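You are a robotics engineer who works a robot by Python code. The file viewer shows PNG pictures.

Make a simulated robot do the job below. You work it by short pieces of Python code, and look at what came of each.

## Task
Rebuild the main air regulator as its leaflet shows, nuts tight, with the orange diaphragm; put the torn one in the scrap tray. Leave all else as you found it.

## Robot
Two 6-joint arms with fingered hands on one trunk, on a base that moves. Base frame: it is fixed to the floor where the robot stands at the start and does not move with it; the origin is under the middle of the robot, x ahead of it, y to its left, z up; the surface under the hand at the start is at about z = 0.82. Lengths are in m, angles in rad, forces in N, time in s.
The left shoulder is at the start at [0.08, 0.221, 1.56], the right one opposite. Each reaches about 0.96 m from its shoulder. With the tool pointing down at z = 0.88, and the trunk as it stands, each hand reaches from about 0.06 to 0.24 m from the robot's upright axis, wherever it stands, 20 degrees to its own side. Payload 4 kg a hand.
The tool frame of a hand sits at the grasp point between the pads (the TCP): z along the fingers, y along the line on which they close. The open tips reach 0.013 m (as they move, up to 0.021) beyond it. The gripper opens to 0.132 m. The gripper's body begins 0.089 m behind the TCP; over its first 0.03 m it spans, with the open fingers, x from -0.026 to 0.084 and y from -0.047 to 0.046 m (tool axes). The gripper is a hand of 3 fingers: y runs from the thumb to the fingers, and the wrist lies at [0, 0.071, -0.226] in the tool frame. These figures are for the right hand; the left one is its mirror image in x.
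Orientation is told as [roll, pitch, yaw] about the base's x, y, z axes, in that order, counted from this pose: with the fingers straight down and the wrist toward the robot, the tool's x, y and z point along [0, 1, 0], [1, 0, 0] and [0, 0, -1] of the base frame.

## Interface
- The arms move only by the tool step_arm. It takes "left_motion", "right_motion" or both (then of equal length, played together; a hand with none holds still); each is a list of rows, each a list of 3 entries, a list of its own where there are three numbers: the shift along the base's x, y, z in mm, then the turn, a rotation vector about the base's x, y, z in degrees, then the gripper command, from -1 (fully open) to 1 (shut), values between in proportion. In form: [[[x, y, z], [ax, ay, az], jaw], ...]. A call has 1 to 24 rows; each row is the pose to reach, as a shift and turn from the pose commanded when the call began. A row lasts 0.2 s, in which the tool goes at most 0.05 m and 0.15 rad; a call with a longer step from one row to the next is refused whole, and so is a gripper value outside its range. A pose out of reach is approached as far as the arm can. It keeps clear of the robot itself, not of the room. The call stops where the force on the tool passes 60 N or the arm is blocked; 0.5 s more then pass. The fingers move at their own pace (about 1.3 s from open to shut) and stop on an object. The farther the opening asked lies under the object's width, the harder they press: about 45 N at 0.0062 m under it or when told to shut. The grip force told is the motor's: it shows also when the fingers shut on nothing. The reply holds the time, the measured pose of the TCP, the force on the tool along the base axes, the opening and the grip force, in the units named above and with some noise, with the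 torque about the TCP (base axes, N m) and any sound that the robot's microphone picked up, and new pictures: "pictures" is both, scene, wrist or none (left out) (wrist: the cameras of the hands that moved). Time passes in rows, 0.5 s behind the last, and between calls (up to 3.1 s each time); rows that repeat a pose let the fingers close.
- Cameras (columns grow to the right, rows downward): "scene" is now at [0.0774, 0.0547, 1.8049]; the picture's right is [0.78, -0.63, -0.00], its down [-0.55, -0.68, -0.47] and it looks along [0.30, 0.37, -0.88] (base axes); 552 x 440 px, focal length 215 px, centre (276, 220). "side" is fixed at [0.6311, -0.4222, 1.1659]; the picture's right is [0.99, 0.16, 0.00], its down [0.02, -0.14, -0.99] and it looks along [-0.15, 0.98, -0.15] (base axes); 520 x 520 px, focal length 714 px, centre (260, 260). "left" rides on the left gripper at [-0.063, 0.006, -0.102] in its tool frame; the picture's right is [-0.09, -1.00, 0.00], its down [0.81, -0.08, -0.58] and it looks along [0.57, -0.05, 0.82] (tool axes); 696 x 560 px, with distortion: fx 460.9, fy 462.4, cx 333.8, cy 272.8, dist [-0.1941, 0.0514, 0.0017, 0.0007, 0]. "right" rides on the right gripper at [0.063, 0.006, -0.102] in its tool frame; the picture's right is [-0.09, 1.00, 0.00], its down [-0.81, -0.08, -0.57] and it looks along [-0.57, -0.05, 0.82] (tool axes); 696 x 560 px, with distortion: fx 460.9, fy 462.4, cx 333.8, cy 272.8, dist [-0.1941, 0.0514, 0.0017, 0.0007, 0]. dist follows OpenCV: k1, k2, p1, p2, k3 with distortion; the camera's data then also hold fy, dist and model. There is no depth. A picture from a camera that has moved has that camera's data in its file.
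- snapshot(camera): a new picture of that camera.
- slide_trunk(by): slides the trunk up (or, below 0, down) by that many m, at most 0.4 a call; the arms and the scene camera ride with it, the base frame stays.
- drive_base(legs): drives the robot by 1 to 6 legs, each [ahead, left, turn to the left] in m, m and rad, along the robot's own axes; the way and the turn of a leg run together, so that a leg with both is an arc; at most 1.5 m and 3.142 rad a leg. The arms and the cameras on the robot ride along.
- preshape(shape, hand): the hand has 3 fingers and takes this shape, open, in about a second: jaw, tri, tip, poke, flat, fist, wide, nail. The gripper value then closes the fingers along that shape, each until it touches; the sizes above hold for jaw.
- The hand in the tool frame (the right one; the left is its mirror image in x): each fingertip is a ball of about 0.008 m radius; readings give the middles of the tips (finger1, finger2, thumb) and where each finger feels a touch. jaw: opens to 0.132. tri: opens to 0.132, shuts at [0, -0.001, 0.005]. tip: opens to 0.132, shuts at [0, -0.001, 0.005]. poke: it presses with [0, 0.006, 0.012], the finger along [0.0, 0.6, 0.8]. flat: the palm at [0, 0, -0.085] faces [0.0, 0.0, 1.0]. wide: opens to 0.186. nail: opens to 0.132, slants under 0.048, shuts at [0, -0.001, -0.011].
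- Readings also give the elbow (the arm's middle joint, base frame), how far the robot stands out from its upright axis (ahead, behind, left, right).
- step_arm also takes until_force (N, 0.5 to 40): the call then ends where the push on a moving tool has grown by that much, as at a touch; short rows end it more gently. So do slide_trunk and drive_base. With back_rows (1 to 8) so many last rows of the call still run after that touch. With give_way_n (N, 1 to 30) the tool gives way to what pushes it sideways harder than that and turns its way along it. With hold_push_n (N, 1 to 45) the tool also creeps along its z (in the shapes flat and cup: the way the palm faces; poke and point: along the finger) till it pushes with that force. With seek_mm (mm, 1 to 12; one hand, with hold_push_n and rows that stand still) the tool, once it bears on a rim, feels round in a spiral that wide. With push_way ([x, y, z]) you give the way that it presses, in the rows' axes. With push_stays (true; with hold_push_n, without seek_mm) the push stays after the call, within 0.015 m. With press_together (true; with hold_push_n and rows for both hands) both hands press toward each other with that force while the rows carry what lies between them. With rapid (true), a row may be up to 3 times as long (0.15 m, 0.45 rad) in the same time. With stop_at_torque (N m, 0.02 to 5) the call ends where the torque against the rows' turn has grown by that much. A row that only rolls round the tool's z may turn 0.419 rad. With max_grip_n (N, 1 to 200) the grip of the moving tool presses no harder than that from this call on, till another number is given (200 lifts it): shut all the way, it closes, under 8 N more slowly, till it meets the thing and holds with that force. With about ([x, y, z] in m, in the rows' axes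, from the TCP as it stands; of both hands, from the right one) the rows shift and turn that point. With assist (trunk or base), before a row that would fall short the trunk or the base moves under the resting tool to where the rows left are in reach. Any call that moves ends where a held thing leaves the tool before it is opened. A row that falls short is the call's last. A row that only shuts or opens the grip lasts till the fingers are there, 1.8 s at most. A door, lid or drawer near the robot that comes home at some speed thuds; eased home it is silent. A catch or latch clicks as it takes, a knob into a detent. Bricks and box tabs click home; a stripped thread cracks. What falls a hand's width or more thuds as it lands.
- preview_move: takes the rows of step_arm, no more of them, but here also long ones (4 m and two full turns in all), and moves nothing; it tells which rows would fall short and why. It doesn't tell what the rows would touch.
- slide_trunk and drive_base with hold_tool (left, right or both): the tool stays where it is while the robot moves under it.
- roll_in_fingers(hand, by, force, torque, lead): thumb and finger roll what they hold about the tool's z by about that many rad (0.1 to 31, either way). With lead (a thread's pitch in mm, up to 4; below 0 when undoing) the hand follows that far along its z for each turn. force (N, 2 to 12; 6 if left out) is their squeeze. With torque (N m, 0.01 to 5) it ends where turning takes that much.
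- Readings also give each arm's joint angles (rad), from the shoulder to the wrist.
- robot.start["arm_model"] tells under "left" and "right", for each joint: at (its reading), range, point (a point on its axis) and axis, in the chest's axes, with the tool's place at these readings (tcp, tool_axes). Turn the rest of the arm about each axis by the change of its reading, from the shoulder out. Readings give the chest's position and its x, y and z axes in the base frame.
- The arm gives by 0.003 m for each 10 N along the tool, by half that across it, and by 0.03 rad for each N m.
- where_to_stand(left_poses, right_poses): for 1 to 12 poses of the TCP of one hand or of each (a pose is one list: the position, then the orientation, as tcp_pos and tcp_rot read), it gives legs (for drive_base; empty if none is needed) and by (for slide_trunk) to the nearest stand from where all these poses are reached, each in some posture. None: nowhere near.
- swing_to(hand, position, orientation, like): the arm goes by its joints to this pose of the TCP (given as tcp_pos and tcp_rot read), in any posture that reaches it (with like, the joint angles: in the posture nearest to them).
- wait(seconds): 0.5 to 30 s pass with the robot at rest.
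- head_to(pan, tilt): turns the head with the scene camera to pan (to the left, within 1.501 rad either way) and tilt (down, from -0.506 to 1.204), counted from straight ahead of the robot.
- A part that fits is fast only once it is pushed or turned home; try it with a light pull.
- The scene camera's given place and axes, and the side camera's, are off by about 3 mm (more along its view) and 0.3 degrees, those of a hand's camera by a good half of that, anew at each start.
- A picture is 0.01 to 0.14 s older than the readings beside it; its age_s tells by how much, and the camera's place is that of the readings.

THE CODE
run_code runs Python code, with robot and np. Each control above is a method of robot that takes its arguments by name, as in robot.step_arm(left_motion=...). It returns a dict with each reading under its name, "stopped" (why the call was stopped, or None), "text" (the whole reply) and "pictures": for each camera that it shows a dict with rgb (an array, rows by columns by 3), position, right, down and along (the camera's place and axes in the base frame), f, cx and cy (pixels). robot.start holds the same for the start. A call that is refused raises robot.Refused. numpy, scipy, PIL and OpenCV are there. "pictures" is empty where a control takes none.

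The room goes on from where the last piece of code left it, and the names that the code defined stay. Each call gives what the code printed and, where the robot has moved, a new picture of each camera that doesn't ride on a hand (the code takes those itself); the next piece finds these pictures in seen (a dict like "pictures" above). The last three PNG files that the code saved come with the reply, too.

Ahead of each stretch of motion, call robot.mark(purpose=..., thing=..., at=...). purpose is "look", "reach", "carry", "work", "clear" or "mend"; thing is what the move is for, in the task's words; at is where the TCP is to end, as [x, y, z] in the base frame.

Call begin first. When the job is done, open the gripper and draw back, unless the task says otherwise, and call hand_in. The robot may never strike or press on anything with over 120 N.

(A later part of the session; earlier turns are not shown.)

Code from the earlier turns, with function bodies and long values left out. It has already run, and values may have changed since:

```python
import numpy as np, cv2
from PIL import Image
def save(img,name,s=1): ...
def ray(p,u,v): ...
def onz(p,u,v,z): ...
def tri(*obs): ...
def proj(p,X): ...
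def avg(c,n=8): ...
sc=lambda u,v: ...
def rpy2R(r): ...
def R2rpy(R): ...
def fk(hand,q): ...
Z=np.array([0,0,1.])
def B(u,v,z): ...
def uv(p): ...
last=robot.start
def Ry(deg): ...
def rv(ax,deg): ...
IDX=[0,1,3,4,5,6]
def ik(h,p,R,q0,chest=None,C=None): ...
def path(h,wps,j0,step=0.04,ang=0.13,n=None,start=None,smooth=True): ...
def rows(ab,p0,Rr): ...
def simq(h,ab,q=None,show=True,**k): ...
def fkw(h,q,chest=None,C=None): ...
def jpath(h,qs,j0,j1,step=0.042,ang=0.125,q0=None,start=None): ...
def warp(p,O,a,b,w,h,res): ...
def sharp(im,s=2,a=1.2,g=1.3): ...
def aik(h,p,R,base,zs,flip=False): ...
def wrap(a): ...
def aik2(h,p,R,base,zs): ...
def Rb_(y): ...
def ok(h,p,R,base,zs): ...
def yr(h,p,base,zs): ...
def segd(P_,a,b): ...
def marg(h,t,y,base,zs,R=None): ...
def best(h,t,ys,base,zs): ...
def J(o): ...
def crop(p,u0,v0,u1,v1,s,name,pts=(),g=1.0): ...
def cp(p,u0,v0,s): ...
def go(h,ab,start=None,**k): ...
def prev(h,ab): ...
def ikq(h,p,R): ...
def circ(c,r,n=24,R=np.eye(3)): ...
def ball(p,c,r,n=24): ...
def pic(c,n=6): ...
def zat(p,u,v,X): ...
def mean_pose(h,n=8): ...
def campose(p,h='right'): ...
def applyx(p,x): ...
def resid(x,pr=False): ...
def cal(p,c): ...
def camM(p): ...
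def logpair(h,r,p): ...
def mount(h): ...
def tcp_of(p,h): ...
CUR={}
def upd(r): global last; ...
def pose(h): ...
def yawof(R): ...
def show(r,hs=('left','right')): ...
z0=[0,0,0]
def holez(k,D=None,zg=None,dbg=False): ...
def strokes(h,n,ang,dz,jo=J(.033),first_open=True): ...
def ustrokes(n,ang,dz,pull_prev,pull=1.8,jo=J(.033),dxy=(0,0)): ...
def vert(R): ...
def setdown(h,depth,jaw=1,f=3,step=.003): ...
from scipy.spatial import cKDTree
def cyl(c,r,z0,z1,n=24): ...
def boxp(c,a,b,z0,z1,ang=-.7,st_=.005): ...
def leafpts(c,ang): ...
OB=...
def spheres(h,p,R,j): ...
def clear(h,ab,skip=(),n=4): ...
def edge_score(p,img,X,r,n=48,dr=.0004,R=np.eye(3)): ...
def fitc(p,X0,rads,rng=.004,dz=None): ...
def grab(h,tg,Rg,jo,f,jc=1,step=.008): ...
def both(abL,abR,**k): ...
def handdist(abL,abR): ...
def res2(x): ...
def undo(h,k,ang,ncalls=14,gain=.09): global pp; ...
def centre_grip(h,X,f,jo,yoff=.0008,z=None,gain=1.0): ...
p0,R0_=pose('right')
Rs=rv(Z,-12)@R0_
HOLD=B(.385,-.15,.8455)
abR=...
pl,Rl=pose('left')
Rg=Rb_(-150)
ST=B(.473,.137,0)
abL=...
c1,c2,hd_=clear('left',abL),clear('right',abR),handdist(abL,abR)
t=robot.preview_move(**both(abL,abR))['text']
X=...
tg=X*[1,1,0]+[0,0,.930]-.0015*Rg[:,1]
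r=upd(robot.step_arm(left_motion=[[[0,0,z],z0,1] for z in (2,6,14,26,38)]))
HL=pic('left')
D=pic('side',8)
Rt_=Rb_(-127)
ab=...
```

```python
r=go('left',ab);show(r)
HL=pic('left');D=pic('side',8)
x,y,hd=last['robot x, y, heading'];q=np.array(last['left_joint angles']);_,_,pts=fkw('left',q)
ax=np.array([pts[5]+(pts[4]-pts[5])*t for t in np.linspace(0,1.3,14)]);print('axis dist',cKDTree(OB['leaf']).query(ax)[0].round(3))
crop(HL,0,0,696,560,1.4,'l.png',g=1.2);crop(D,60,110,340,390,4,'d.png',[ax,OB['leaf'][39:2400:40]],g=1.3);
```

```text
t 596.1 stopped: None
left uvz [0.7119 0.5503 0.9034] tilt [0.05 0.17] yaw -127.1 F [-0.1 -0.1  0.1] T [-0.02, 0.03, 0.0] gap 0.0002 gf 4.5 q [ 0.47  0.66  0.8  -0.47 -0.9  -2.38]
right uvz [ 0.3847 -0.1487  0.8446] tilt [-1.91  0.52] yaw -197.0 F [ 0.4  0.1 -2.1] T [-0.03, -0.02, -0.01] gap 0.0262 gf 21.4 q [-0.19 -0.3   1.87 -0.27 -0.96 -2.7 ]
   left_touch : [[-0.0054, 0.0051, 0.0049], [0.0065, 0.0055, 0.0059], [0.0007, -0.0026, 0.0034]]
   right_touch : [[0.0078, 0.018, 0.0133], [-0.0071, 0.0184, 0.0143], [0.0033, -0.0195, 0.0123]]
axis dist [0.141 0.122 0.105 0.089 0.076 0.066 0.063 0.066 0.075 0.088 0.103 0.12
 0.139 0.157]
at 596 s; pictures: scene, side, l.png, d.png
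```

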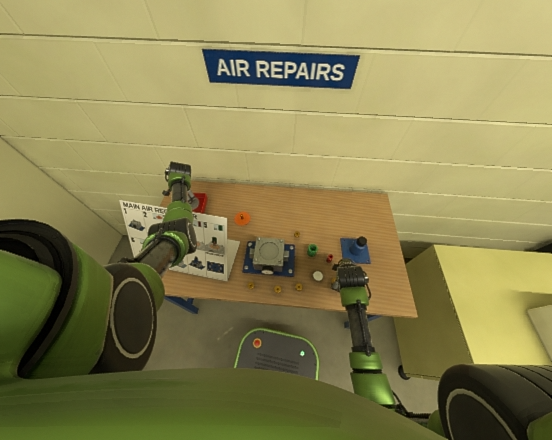

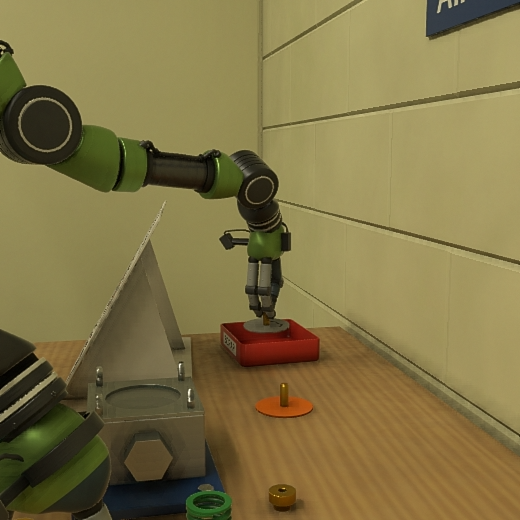

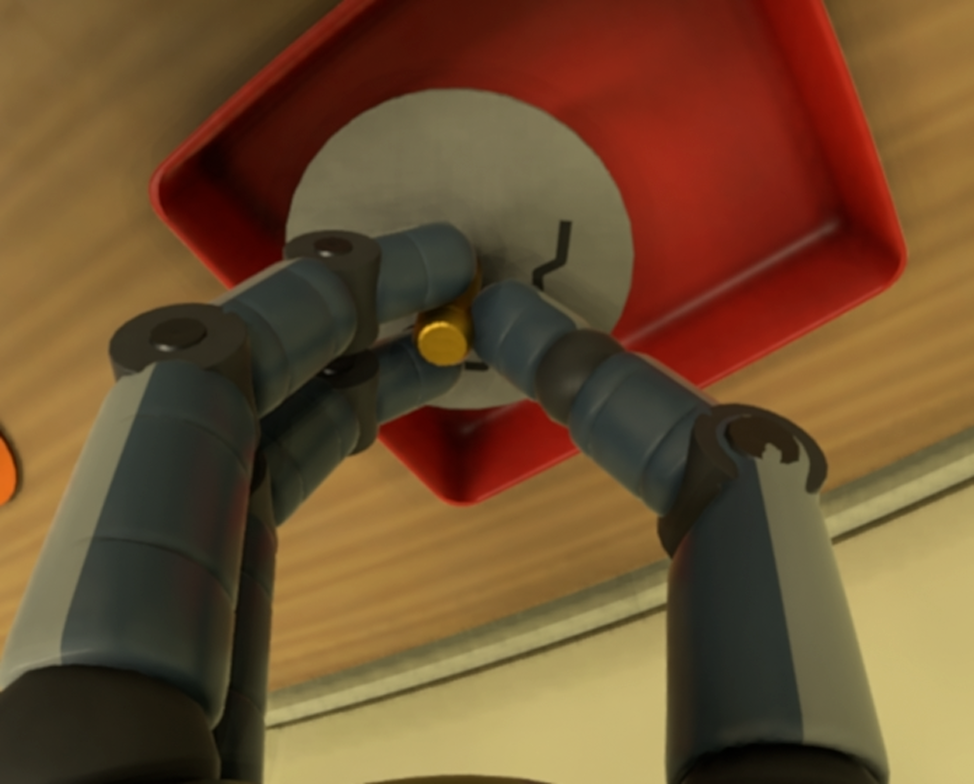

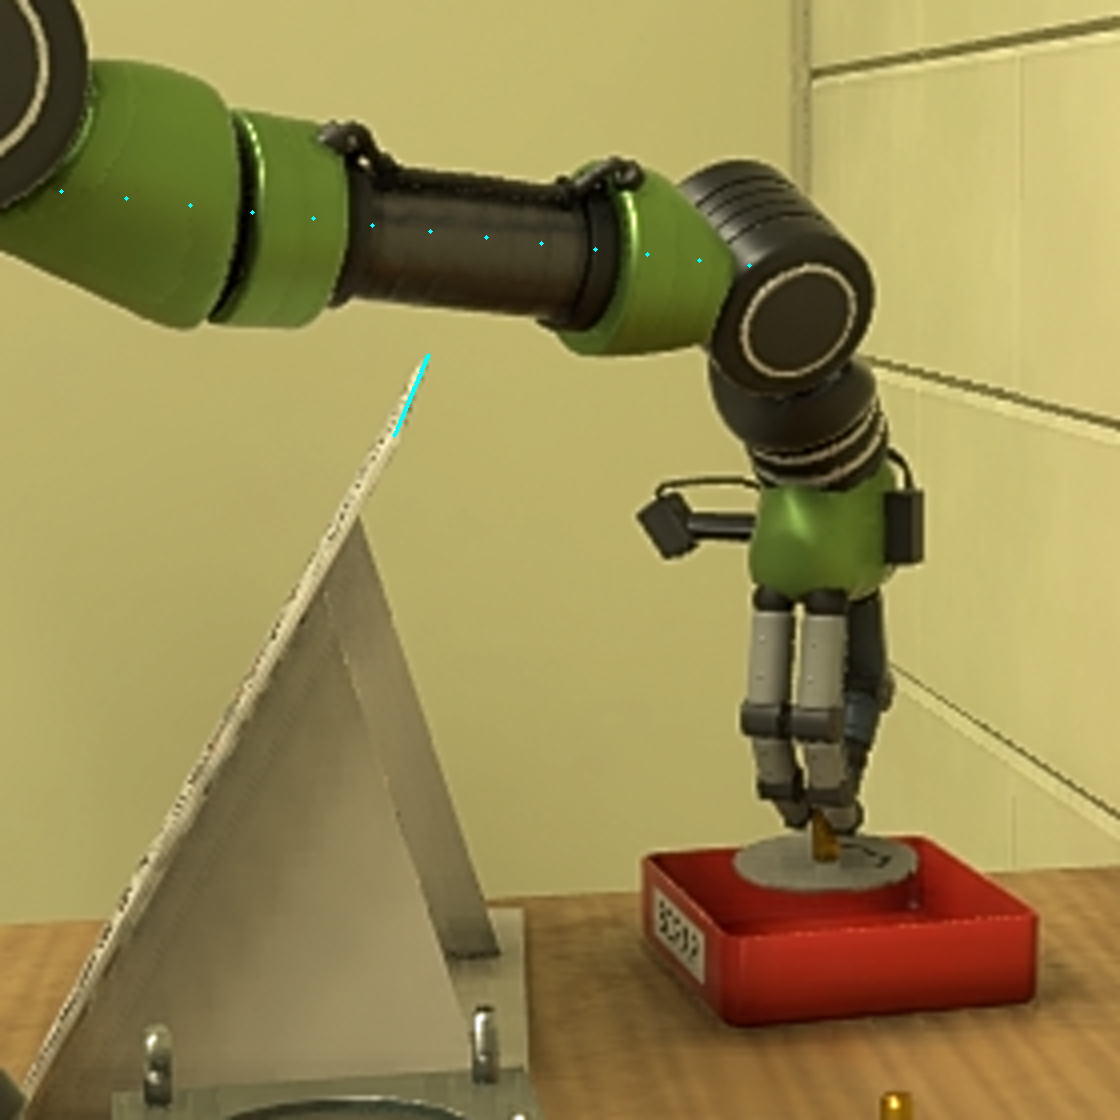

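```python
hl=cp(HL,0,0,1.4)
print([uv(onz(*hl(*a),.859)) for a in ((152,188),(905,260),(460,503))]);Xd,_=fitc(HL,pose('left')[0]-Z*.026,[.0395],rng=.006);print('disc',uv(Xd))
p0,R0_=pose('left')
for t in ((.712,.553,.875),(.712,.553,.862),(.712,.553,.855),(.716,.556,.862),(.718,.558,.86),(.716,.556,.855)):
    q,e=ik('left',B(*t),R0_,last['left_joint angles']);_,_,pts=fkw('left',q)
    ax=np.array([pts[5]+(pts[4]-pts[5])*t_ for t_ in np.linspace(0,1.3,14)]);print(t,q[IDX].round(2),round(e,3),cKDTree(OB['leaf']).query(ax)[0].round(3)[2:11])
    prev('left',path('left',[(B(*t),R0_,1)],1,n=4))
```

```text
[array([0.657 , 0.4917, 0.859 ]), array([0.7773, 0.6518, 0.859 ]), array([0.7891, 0.4996, 0.859 ])]
disc [0.7104 0.5485 0.8774]
(0.712, 0.553, 0.875) [ 0.47  0.76  0.51 -0.55 -0.74 -2.26] 0.0 [0.101 0.085 0.071 0.061 0.058 0.062 0.071 0.086 0.102]
4 every row is in reach
(0.712, 0.553, 0.862) [ 0.47  0.84  0.33 -0.62 -0.64 -2.16] 0.0 [0.101 0.085 0.072 0.063 0.061 0.066 0.076 0.091 0.107]
4 every row is in reach
(0.712, 0.553, 0.855) [ 0.47  0.88  0.21 -0.68 -0.58 -2.09] 0.01 [0.099 0.084 0.072 0.064 0.064 0.07  0.081 0.096 0.113]
4 every row is in reach
(0.716, 0.556, 0.862) [ 0.48  0.89  0.21 -0.67 -0.59 -2.1 ] 0.011 [0.104 0.089 0.077 0.071 0.07  0.075 0.086 0.1   0.116]
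4 every row is in reach
(0.718, 0.558, 0.86) [ 0.48  0.89  0.21 -0.68 -0.58 -2.1 ] 0.024 [0.102 0.087 0.076 0.069 0.069 0.074 0.085 0.099 0.116]
4 every row is in reach
(0.716, 0.556, 0.855) [ 0.48  0.88  0.21 -0.69 -0.57 -2.08] 0.026 [0.099 0.084 0.072 0.065 0.064 0.07  0.082 0.097 0.113]
4 every row is in reach
at 596 s; pictures: scene, side
```

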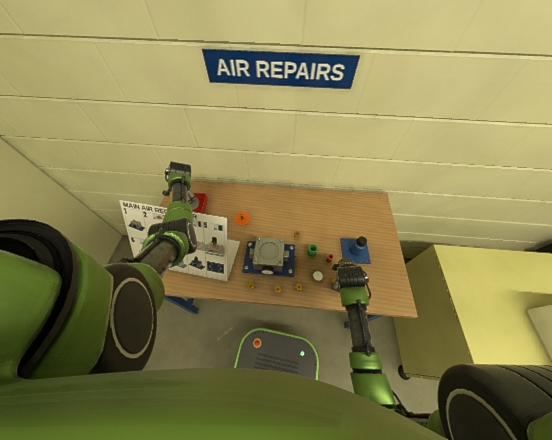

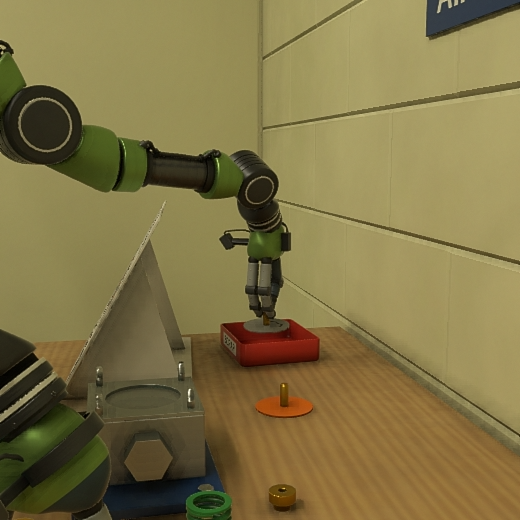

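```python
t=B(.7095,.5515,.858)
ab=[(p0+(t-p0)*s_,R0_,1) for s_ in (.15,.35,.55,.72,.85,.94,1)]
r=go('left',ab,until_force=2.5);show(r,['left'])
robot.mark(purpose='clear',thing='torn diaphragm',at=B(.71,.55,.92).tolist())
p0,R0_=pose('left')
ab=[(p0,R0_,J(.024)),(p0+[0,0,.008],R0_,J(.024)),(p0+[0,0,.025],R0_,J(.026)),(p0+B(0,-.004,.055),R0_,J(.03))]
r=go('left',ab);show(r)
HL=pic('left');crop(HL,0,0,696,560,1.4,'l.png',g=1.2);
```

```text
t 598.6 stopped: None
left uvz [0.7093 0.5506 0.8591] tilt [-0.07  0.1 ] yaw -127.2 F [-0.2 -0.3 -0.1] T [0.02, 0.05, -0.03] gap 0.0002 gf 5.1 q [ 0.47  0.74  0.53 -0.56 -0.73 -2.25]
   left_touch : [[-0.0069, 0.0051, 0.0049], [0.0064, 0.0047, 0.0061], [-0.0005, -0.002, 0.0046]]
   right_touch : [[0.0069, 0.0176, 0.0123], [-0.0075, 0.0189, 0.0137], [0.0034, -0.0197, 0.0119]]
t 600.6 stopped: None
left uvz [0.7073 0.5479 0.9135] tilt [-0.02  0.14] yaw -127.0 F [-0.6 -0.7 -0.9] T [0.02, 0.0, -0.04] gap 0.03 gf 0.1 q [ 0.47  0.63  0.88 -0.45 -0.95 -2.4 ]
right uvz [ 0.385  -0.1487  0.8445] tilt [-1.93  0.52] yaw -197.0 F [-0.3  0.2 -0.7] T [-0.01, 0.0, 0.01] gap 0.0262 gf 22.1 q [-0.19 -0.3   1.87 -0.27 -0.96 -2.7 ]
   left_touch : [[-0.005, 0.0203, 0.0046], [0.0052, 0.0205, 0.0058], None]
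   right_touch : [[0.0071, 0.0183, 0.0127], [-0.0073, 0.0188, 0.0129], [0.0033, -0.0197, 0.0121]]
at 601 s; pictures: scene, side, l.png
```

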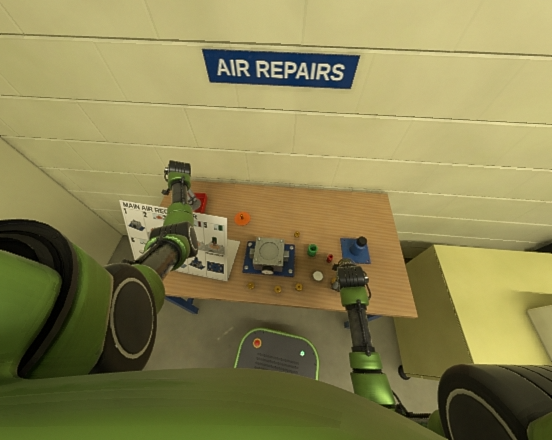

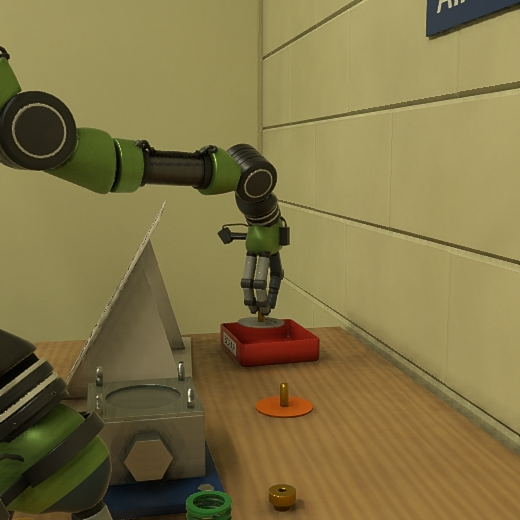

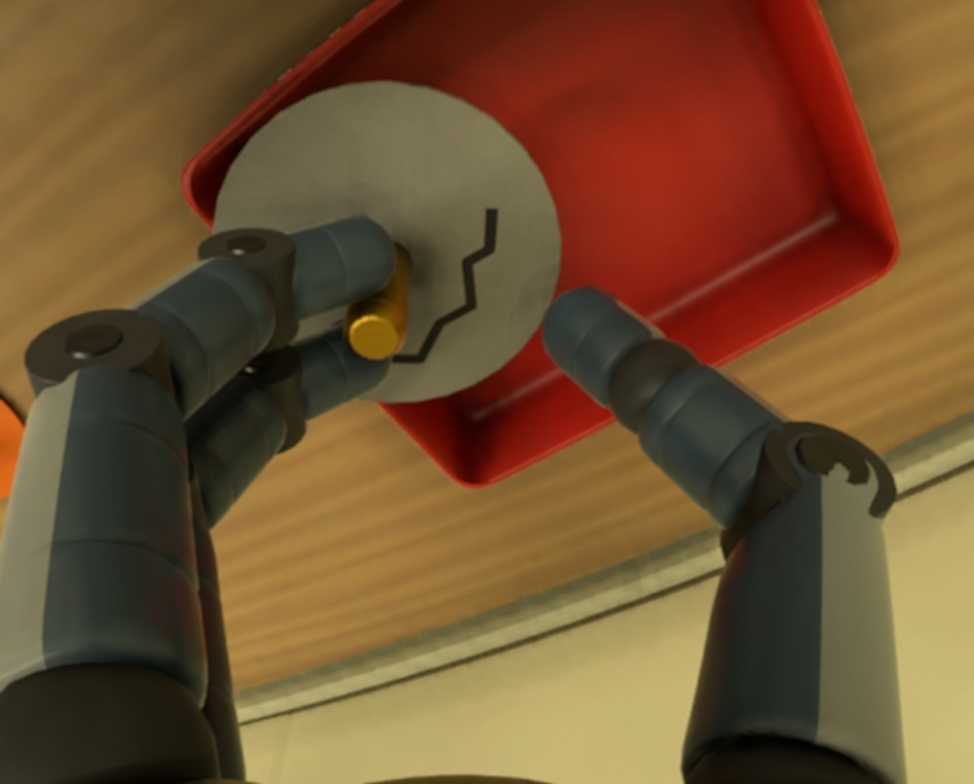

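```python
p0,R0_=pose('left');hl=cp(HL,0,0,1.4)
Xd,_=fitc(HL,p0+R0_@[0,.016,.026],[.0395],rng=.006);print('disc in tool',R0_.T@(Xd-p0))
D=pic('side',8);crop(D,210,280,330,380,9,'d.png',g=1.3)
for yv in (-133,-138):
  for t in ((.717,.557,.857),(.713,.552,.847)):
    q,e=ik('left',B(*t),Rb_(yv),last['left_joint angles']);_,_,pts=fkw('left',q)
    ax=np.array([pts[5]+(pts[4]-pts[5])*t_ for t_ in np.linspace(0,1.3,14)]);print(yv,t,q[IDX].round(2),round(e,3),cKDTree(OB['leaf']).query(ax)[0].round(3)[2:11])
q=np.array(last['left_joint angles']);print('fk err',uv(fkw('left',q)[0]-p0))
```

```text
disc in tool [-0.0005  0.0186  0.026 ]
-133 (0.717, 0.557, 0.857) [ 0.49  0.89  0.21 -0.6  -0.52 -2.25] 0.016 [0.097 0.082 0.071 0.064 0.065 0.071 0.083 0.098 0.115]
-133 (0.713, 0.552, 0.847) [ 0.48  0.87  0.21 -0.62 -0.51 -2.22] 0.02 [0.091 0.076 0.063 0.056 0.056 0.064 0.077 0.093 0.111]
-138 (0.717, 0.557, 0.857) [ 0.5   0.88  0.21 -0.51 -0.48 -2.41] 0.008 [0.094 0.08  0.068 0.063 0.064 0.071 0.083 0.099 0.116]
-138 (0.713, 0.552, 0.847) [ 0.49  0.87  0.21 -0.53 -0.47 -2.38] 0.012 [0.089 0.073 0.061 0.054 0.055 0.064 0.077 0.094 0.112]
fk err [-0.004  -0.0038  0.0043]
at 601 s; pictures: d.png
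```

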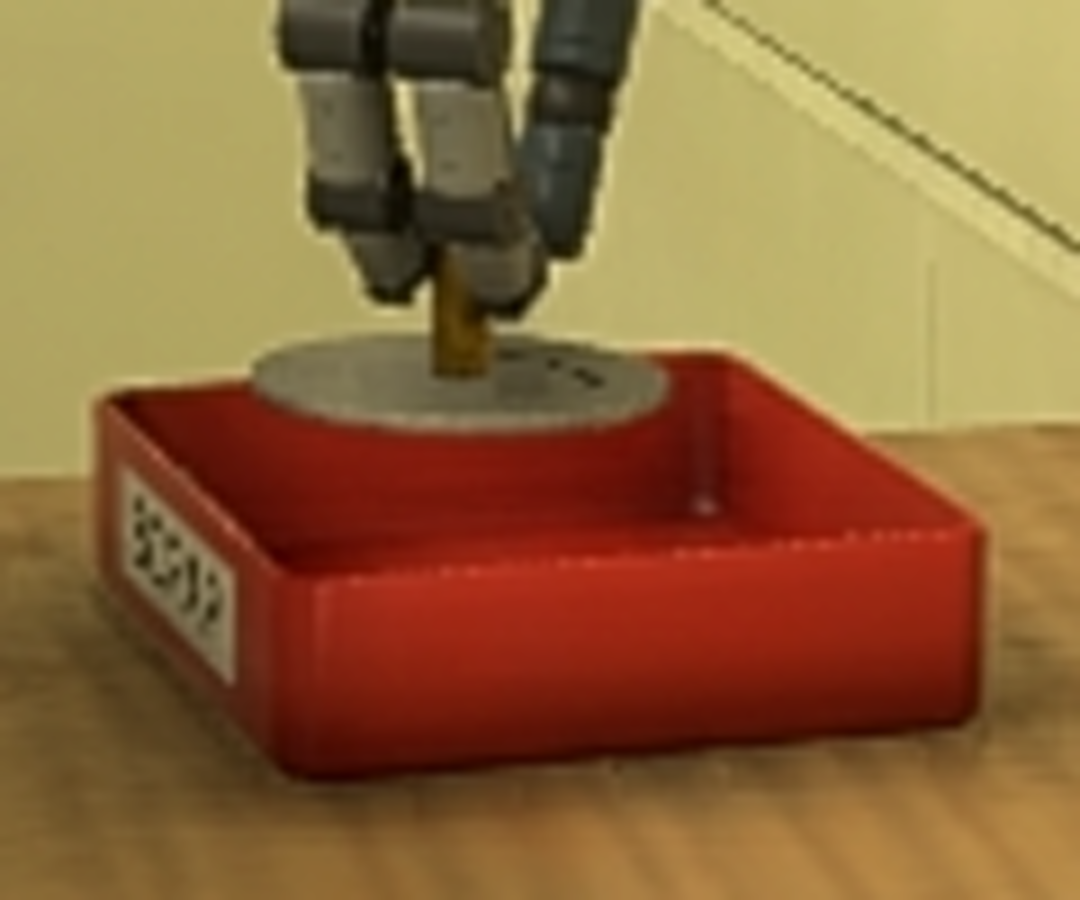

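```python
robot.mark(purpose='mend',thing='torn diaphragm',at=B(.712,.552,.847).tolist())
Rg=Rb_(-134);t=B(.717,.557,.860)
ab=path('left',[(B(.7165,.5565,.895),Rg,J(.016)),(t,Rg,J(.016))],J(.016),step=.012);ab=[(p,R,J(.016)) for p,R,j in ab]
if prev('left',ab):
    r=go('left',ab);show(r,['left'])
    HL=pic('left');crop(HL,0,0,696,560,1.4,'l0.png',g=1.2)
    if not r['stopped']:
        r=setdown('left',.012,jaw=J(.016),f=1.5,step=.002);show(r,['left'])
HL=pic('left');crop(HL,0,0,696,560,1.4,'l.png',g=1.2);
```

```text
7 every row is in reach
t 603.7 stopped: None
left uvz [0.7196 0.5568 0.8604] tilt [ 0.24 -0.03] yaw -134.0 F [-0.3  0.3 -0.1] T [0.0, 0.03, -0.01] gap 0.0152 gf 0.1 q [ 0.49  0.79  0.42 -0.49 -0.62 -2.38]
   right_touch : [[0.0078, 0.0177, 0.013], [-0.0064, 0.0178, 0.0146], [0.0029, -0.0205, 0.012]]
t 605.3 stopped: None
left uvz [0.7179 0.5558 0.8525] tilt [0.03 0.05] yaw -133.9 F [0.2 0.5 0.4] T [-0.02, -0.01, 0.0] gap 0.0153 gf 0.1 q [ 0.49  0.9   0.16 -0.62 -0.49 -2.24]
   left hand out of reach, approached as far as the arm can : row 6 (row 6: the arm is stretched; short by 0.003 m and 0.0 rad)
   right_touch : [[0.0072, 0.0176, 0.0134], [-0.0078, 0.018, 0.0146], [0.0039, -0.0197, 0.0119]]
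at 605 s; pictures: scene, side, l0.png, l.png
```

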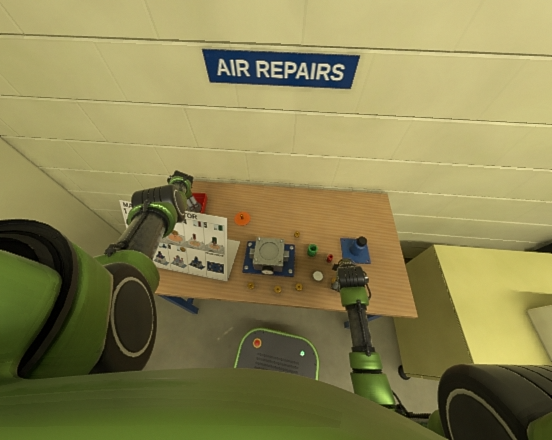

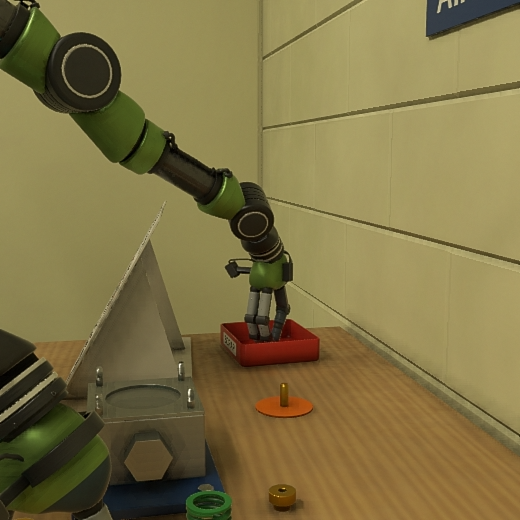

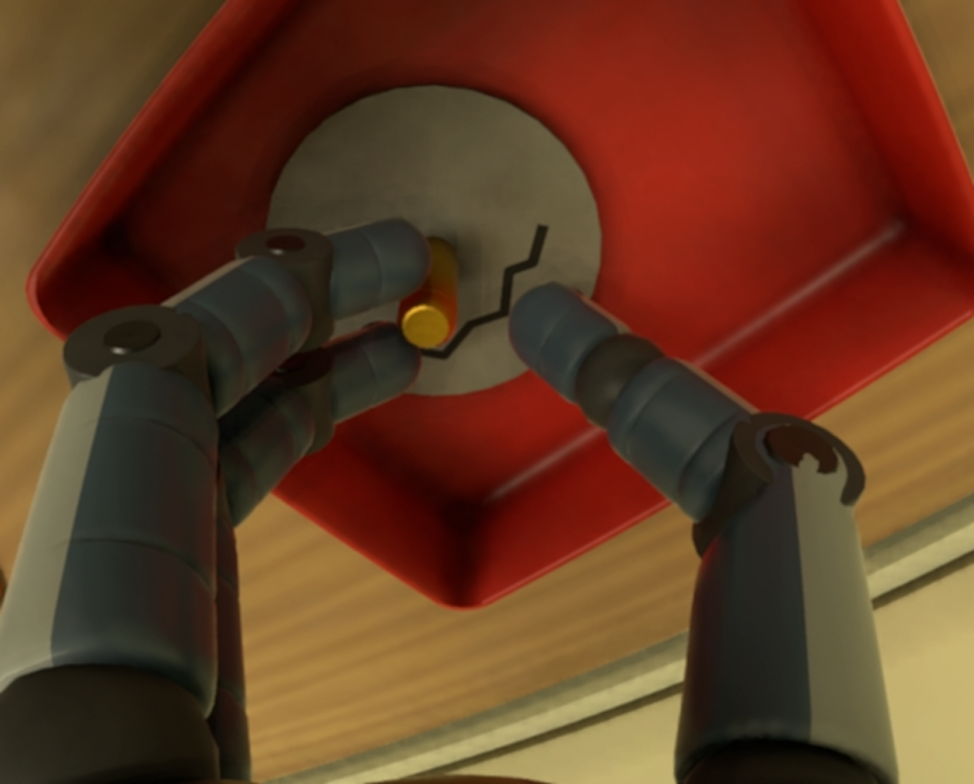

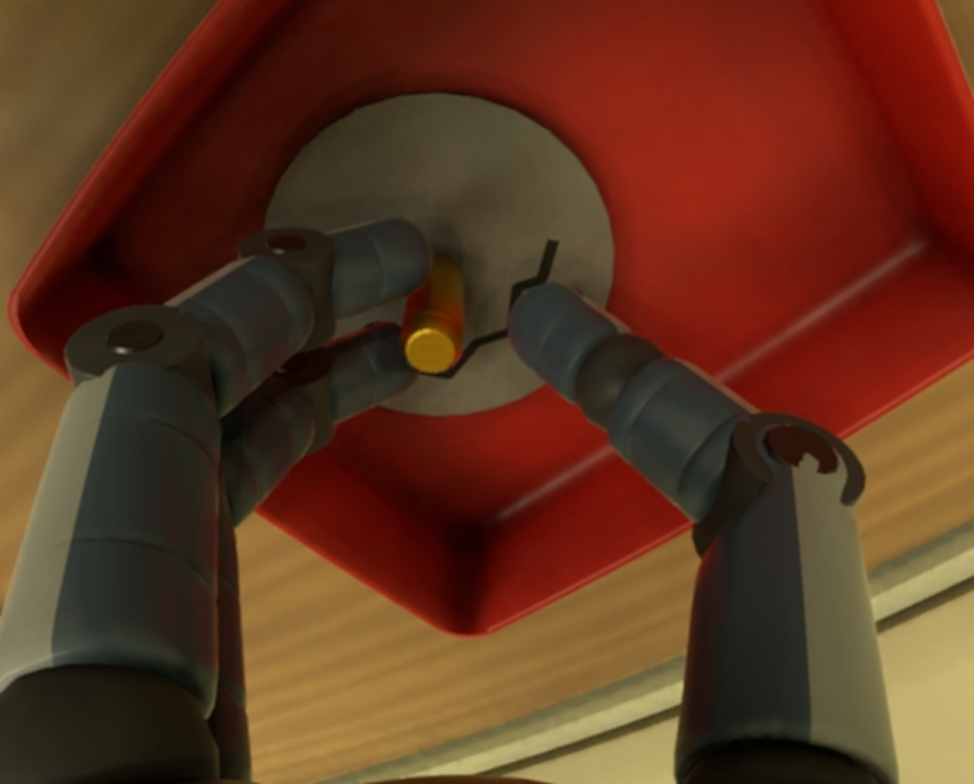

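```python
NEW=B(.673,.291,0)
def axd(h,ab):
    q=np.array(last[h+'_joint angles']);t=cKDTree(OB['leaf']);o=[]
    rad=np.array([.05,.045,.042,.04,.032,.03,.03,.03,.04,.045,.047,.05,.05,.05,.05])
    for p,R,j in ab:
        q,e=ik(h,p,R,q);_,_,pts=fkw(h,q)
        ax=np.array([pts[5]+(pts[4]-pts[5])*t_ for t_ in np.linspace(0,1.4,15)]);o.append(round(float((t.query(ax)[0]-rad).min()),3))
    return o
for yv in (-150,-135,-120,-105,-95,-85,-78):
    a=[(NEW+[0,0,.848],Rb_(yv),J(.02))];print(yv,ikq('left',a[0][0],a[0][1])[IDX].round(2),axd('left',a),clear('left',a,['new'],2))
```

```text
-150 [ 0.06  0.37  1.1  -0.46 -0.92 -2.37] [0.048] [(-0.01, 'leaf', 'fore', 0), (0.093, 'body', 'k2', 0)]
-135 [ 0.03  0.42  1.03 -0.61 -1.05 -2.06] [0.054] [(0.0, 'leaf', 'fore', 0), (0.092, 'body', 'k2', 0)]
-120 [ 0.01  0.48  0.94 -0.69 -1.19 -1.79] [0.059] [(0.009, 'leaf', 'fore', 0), (0.095, 'body', 'k2', 0)]
-105 [ 0.    0.55  0.82 -0.71 -1.32 -1.55] [0.063] [(0.018, 'leaf', 'fore', 0), (0.1, 'body', 'k2', 0)]
-95 [ 0.    0.61  0.72 -0.71 -1.4  -1.39] [0.065] [(0.022, 'leaf', 'fore', 0), (0.105, 'body', 'k2', 0)]
-85 [ 0.01  0.68  0.59 -0.68 -1.47 -1.22] [0.067] [(0.03, 'leaf', 'fore', 0), (0.104, 'body', 'cam', 0)]
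-78 [ 0.01  0.74  0.47 -0.66 -1.49 -1.1 ] [0.067] [(0.039, 'leaf', 'fore', 0), (0.1, 'body', 'cam', 0)]
at 605 s; pictures: none, as the robot has not moved
```

```python
def axd(h,ab):
    t=cKDTree(OB['leaf']);o=[]
    rad=np.array([.05,.045,.042,.04,.032,.03,.03,.03,.04,.045,.047,.05,.05,.05,.05])
    for p,R,j in ab:
        try: q=ikq(h,p,R)
        except Exception: o.append(None);continue
        _,_,pts=fkw(h,q)
        ax=np.array([pts[5]+(pts[4]-pts[5])*t_ for t_ in np.linspace(0,1.4,15)]);o.append(round(float((t.query(ax)[0]-rad).min()),3))
    return o
for yv in (-135,-120,-105,-95,-85,-78):
    a=[(NEW+[0,0,z],Rb_(yv),J(.02)) for z in (.848,.88,.92)];print(yv,[ikq('left',x[0],x[1])[5].round(2) for x in a],axd('left',a))
p0,R0_=pose('left');Rg=Rb_(-88)
ab=[(p0+B(-.001,-.001,.003),R0_,J(.03)),(p0+B(-.002,-.002,.016),R0_,J(.03))]
ab+=path('left',[(B(.714,.545,.91),Rb_(-131),J(.03)),(B(.712,.46,.955),Rb_(-115),J(.03)),(B(.69,.34,.935),Rb_(-95),J(.03)),(NEW+B(.002,.004,.895),Rg,J(.03)),(NEW+[0,0,.876],Rg,J(.03))],J(.03),start=(ab[-1][0],R0_),step=.036)
print(axd('left',ab),clear('left',ab));prev('left',ab)
```

```text
-135 [np.float64(-1.05), np.float64(-1.13), np.float64(-1.23)] [0.009, 0.014, 0.031]
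-120 [np.float64(-1.19), np.float64(-1.27), np.float64(-1.37)] [0.016, 0.022, 0.037]
-105 [np.float64(-1.32), np.float64(-1.41), np.float64(-1.51)] [0.021, 0.027, 0.037]
-95 [np.float64(-1.4), np.float64(-1.5), np.float64(-1.6)] [0.021, 0.027, 0.037]
-85 [np.float64(-1.47), np.float64(-1.58), np.float64(-1.69)] [0.025, 0.029, 0.039]
-78 [np.float64(-1.49), np.float64(-1.63), np.float64(-1.75)] [0.033, 0.032, 0.04]
[None, 0.027, 0.029, 0.037, 0.04, 0.043, 0.042, 0.039, 0.036, 0.032, 0.031, 0.03, 0.029, 0.027] [(0.016, 'new', 'tip', 13), (0.017, 'tray', 'k2', 0), (0.026, 'leaf', 'fore', 1), (0.115, 'body', 'tip', 13)]
14 every row is in reach
at 605 s; pictures: scene, side
```

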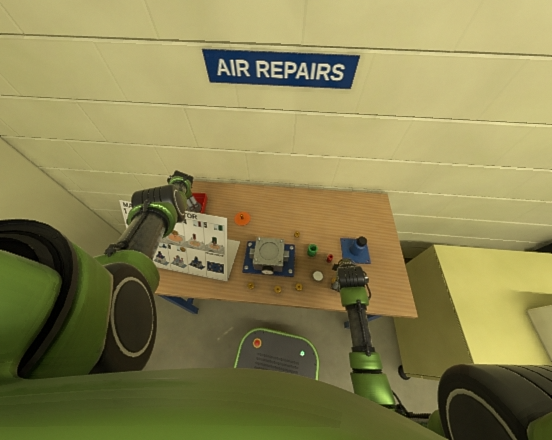

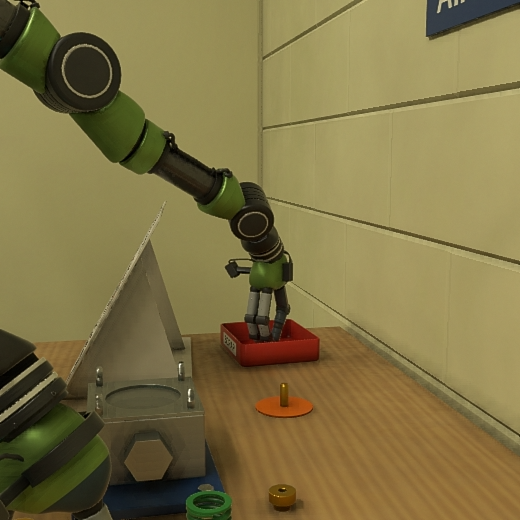

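```python
robot.mark(purpose='reach',thing='orange diaphragm',at=(NEW+[0,0,.848]).tolist())
r=go('left',ab[:4]);show(r,['left'])
HL=pic('left');crop(HL,0,0,696,560,1.2,'l0.png',g=1.2)
if 'left_touch' not in r and not r['stopped']:
    ab=path('left',[(B(.712,.46,.958),Rb_(-115),J(.03)),(B(.69,.34,.938),Rb_(-95),J(.03)),(NEW+B(.002,.004,.897),Rg,J(.03)),(NEW+[0,0,.877],Rg,J(.03))],J(.03),step=.036)
    a_=axd('left',ab);print(a_)
    if prev('left',ab) and min(a_)>.02:
        r=go('left',ab);show(r)
        HL=pic('left');D=pic('side',8)
        X,sc_=fitc(HL,NEW+[0,0,.8233],[.0395]);print(uv(X),sc_,pose('left')[1].T@(X-pose('left')[0]))
        crop(HL,80,0,600,440,2,'l.png',[circ(X,.0395),circ(X+[0,0,.031],.0048,12)],g=1.2)
```

```text
t 606.7 stopped: None
left uvz [0.7122 0.5434 0.9135] tilt [ 0.2  -0.33] yaw -130.5 F [-0.3  0.4 -0.1] T [0.0, 0.0, -0.01] gap 0.0285 gf 0.0 q [ 0.47  0.63  0.88 -0.41 -0.92 -2.47]
   right_touch : [[0.0071, 0.0176, 0.0125], [-0.0072, 0.0176, 0.0139], [0.0036, -0.0204, 0.0116]]
[0.039, 0.042, 0.044, 0.043, 0.04, 0.036, 0.033, 0.032, 0.031, 0.03, 0.028]
11 every row is in reach
t 610.3 stopped: None
left uvz [0.6743 0.2926 0.8761] tilt [-0.2   0.17] yaw -88.0 F [-0.4 -0.1  0.4] T [0.0, -0.01, -0.01] gap 0.0285 gf 0.1 q [ 0.    0.58  0.85 -0.69 -1.56 -1.36]
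right uvz [ 0.3865 -0.149   0.8456] tilt [-1.83  0.6 ] yaw -196.9 F [-0.   0.4 -0.8] T [0.06, 0.01, -0.02] gap 0.0262 gf 21.7 q [-0.19 -0.3   1.87 -0.27 -0.96 -2.7 ]
   right_touch : [[0.0068, 0.018, 0.0132], [-0.0075, 0.0176, 0.0143], [0.0035, -0.02, 0.0121]]
[0.6753 0.292  0.8233] 5.071262386451371 [0.0012 0.0008 0.0528]
at 610 s; pictures: scene, side, l0.png, l.png
```

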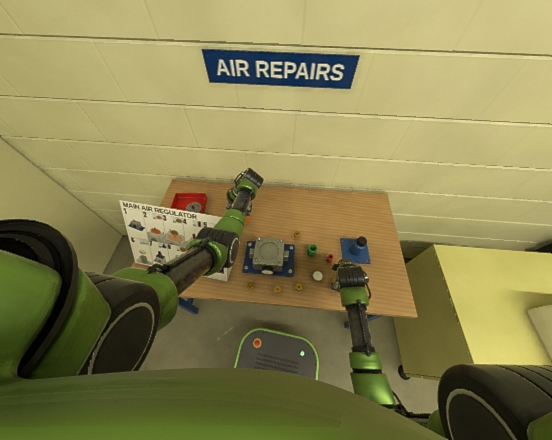

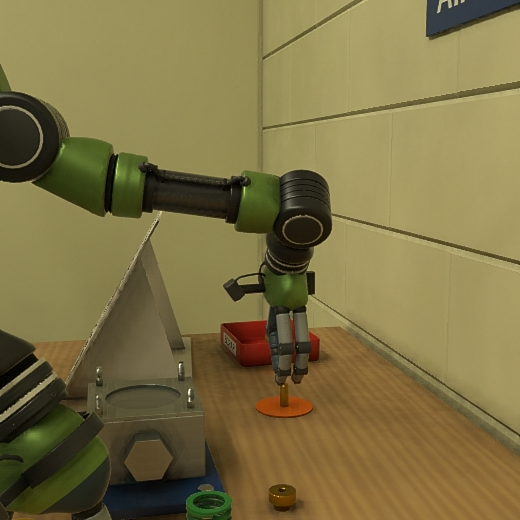

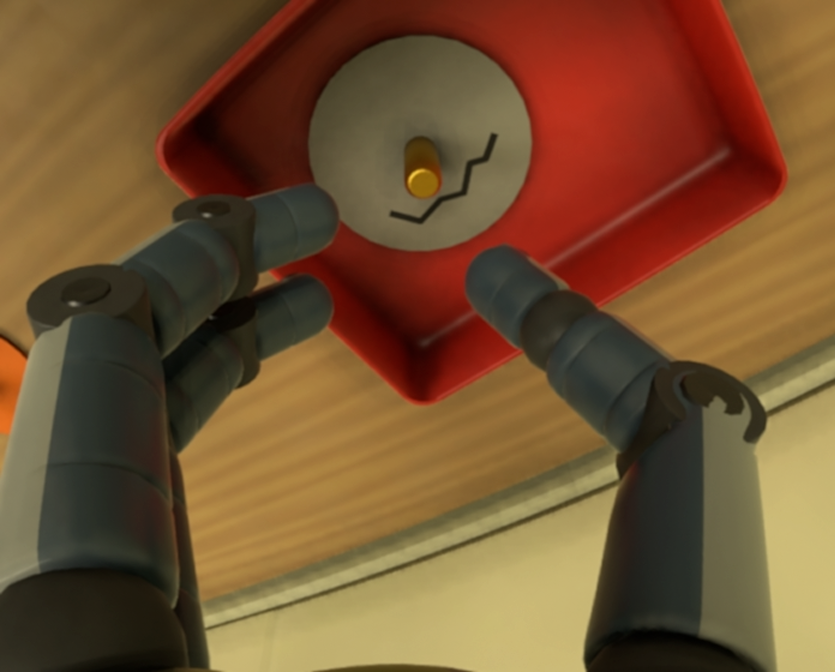

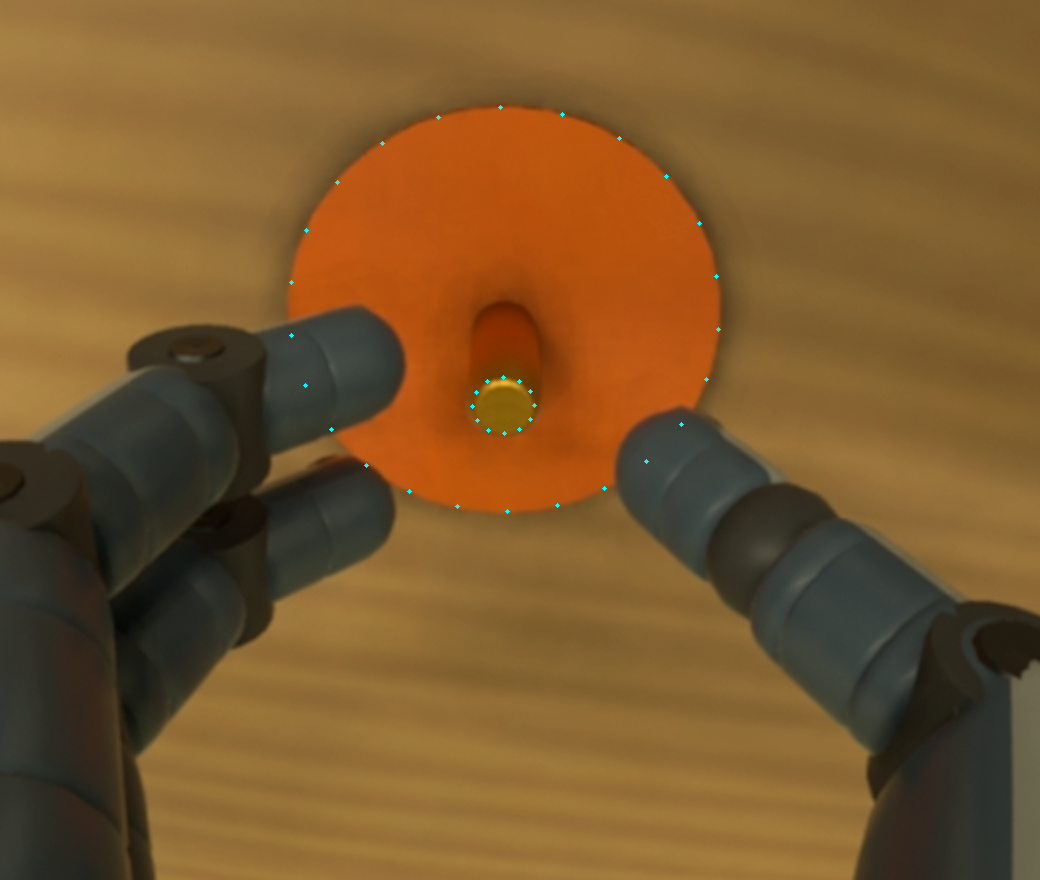

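```python
OB['torn']=cyl(B(.709,.549,0),.04,.823,.826)
Rq=Rg@rv([1,0,0],-2.5);tg=X*[1,1,0]+[0,0,.8495]+.0065*Rg[:,0]+.0005*Rg[:,1]
r=go('left',path('left',[(tg,Rq,J(.022))],J(.03),n=4));show(r,['left'])
HL=pic('left');X2,sc_=fitc(HL,X,[.0395,.0048],dz=[0,.031]);p0,R0_=pose('left');print(uv(X2),sc_,'stem in tool',R0_.T@(X2+[0,0,.022]-p0))
crop(HL,80,0,600,440,2,'l.png',[circ(X2,.0395),circ(X2+[0,0,.031],.0048,12)],g=1.2);
```

```text
t 611.7 stopped: None
left uvz [0.6834 0.2909 0.8492] tilt [-0.04 -2.28] yaw -88.0 F [-0.6 -0.6  0.2] T [0.0, 0.0, -0.01] gap 0.0214 gf 0.0 q [ 0.02  0.66  0.64 -0.66 -1.44 -1.3 ]
   right_touch : [[0.0072, 0.0181, 0.0133], [-0.0071, 0.0185, 0.013], [0.003, -0.0196, 0.011]]
[0.6761 0.2925 0.8233] 11.68049699400607 stem in tool [-0.0072 -0.0021  0.0038]
at 612 s; pictures: scene, side, l.png
```

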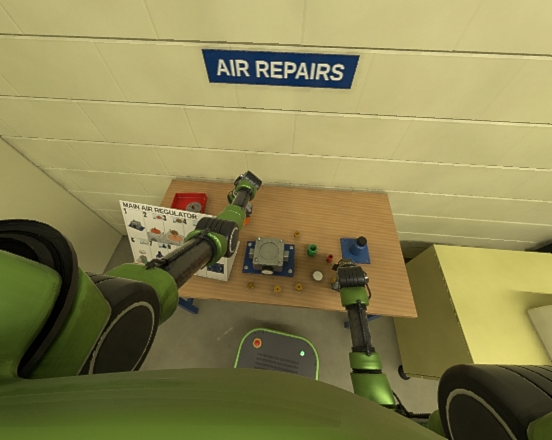

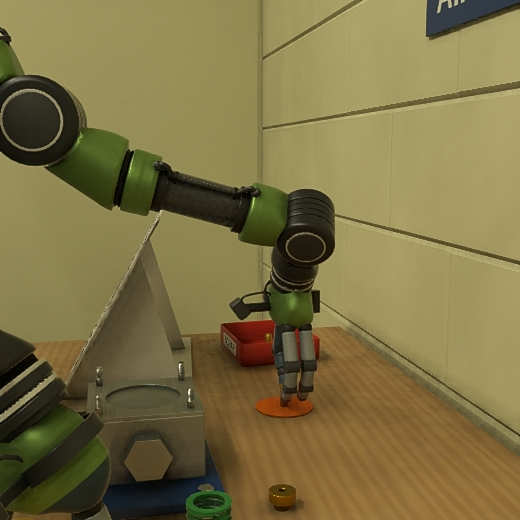

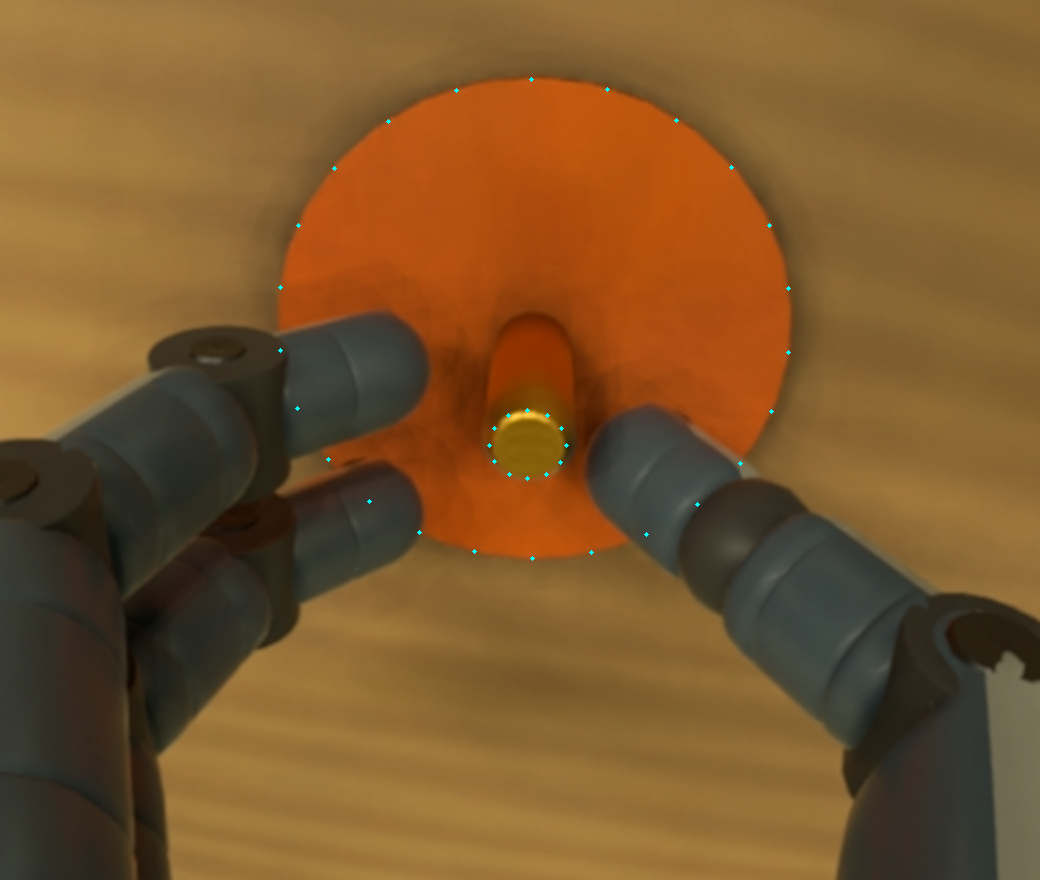

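```python
import inspect
show(last)
for c in ('left','right'):
    CUR[c]=robot.snapshot(camera=c)['pictures'][c]
HL=pic('left',6);HR=pic('right',4);SC=pic('scene',6)
save(HL,'a.png') if False else Image.fromarray(np.clip(HL['rgb'],0,255).astype(np.uint8)).save('a.png')
Image.fromarray(np.clip(HR['rgb'],0,255).astype(np.uint8)).save('b.png')
crop(SC,100,20,552,400,2,'c.png')
print({k:last[k] for k in last if k.startswith('left') })
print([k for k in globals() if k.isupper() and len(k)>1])
```

```text
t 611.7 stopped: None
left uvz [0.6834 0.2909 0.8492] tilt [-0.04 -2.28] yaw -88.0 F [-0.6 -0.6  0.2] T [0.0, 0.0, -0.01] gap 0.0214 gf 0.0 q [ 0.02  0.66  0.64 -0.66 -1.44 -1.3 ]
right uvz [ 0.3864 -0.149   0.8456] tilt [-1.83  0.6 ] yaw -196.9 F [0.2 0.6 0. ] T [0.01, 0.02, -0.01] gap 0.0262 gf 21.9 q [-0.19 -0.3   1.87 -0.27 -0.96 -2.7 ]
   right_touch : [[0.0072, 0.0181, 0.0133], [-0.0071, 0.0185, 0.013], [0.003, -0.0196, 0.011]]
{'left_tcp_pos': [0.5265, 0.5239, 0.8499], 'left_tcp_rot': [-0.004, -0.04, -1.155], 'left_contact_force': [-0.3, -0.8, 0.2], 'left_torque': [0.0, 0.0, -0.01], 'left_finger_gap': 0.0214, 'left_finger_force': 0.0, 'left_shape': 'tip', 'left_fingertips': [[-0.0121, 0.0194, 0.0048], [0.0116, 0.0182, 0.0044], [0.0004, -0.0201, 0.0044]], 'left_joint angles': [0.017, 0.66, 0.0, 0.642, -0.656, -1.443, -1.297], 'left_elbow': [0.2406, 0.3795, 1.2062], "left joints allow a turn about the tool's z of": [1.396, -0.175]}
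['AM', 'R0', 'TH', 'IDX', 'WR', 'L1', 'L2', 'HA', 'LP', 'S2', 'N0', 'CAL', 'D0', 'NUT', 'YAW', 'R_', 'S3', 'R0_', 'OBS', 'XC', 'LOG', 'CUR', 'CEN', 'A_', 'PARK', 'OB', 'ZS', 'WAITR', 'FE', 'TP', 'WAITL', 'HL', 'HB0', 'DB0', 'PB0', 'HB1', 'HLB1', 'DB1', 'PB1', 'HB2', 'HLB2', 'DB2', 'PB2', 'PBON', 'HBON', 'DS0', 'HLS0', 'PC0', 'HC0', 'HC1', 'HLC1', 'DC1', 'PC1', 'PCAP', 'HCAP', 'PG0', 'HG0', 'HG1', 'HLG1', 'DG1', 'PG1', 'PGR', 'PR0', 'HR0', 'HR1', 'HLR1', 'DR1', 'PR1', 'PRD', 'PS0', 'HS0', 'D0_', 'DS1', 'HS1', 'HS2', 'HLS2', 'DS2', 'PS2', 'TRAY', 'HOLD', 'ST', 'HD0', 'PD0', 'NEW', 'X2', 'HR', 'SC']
at 612 s; pictures: a.png, b.png, c.png
```

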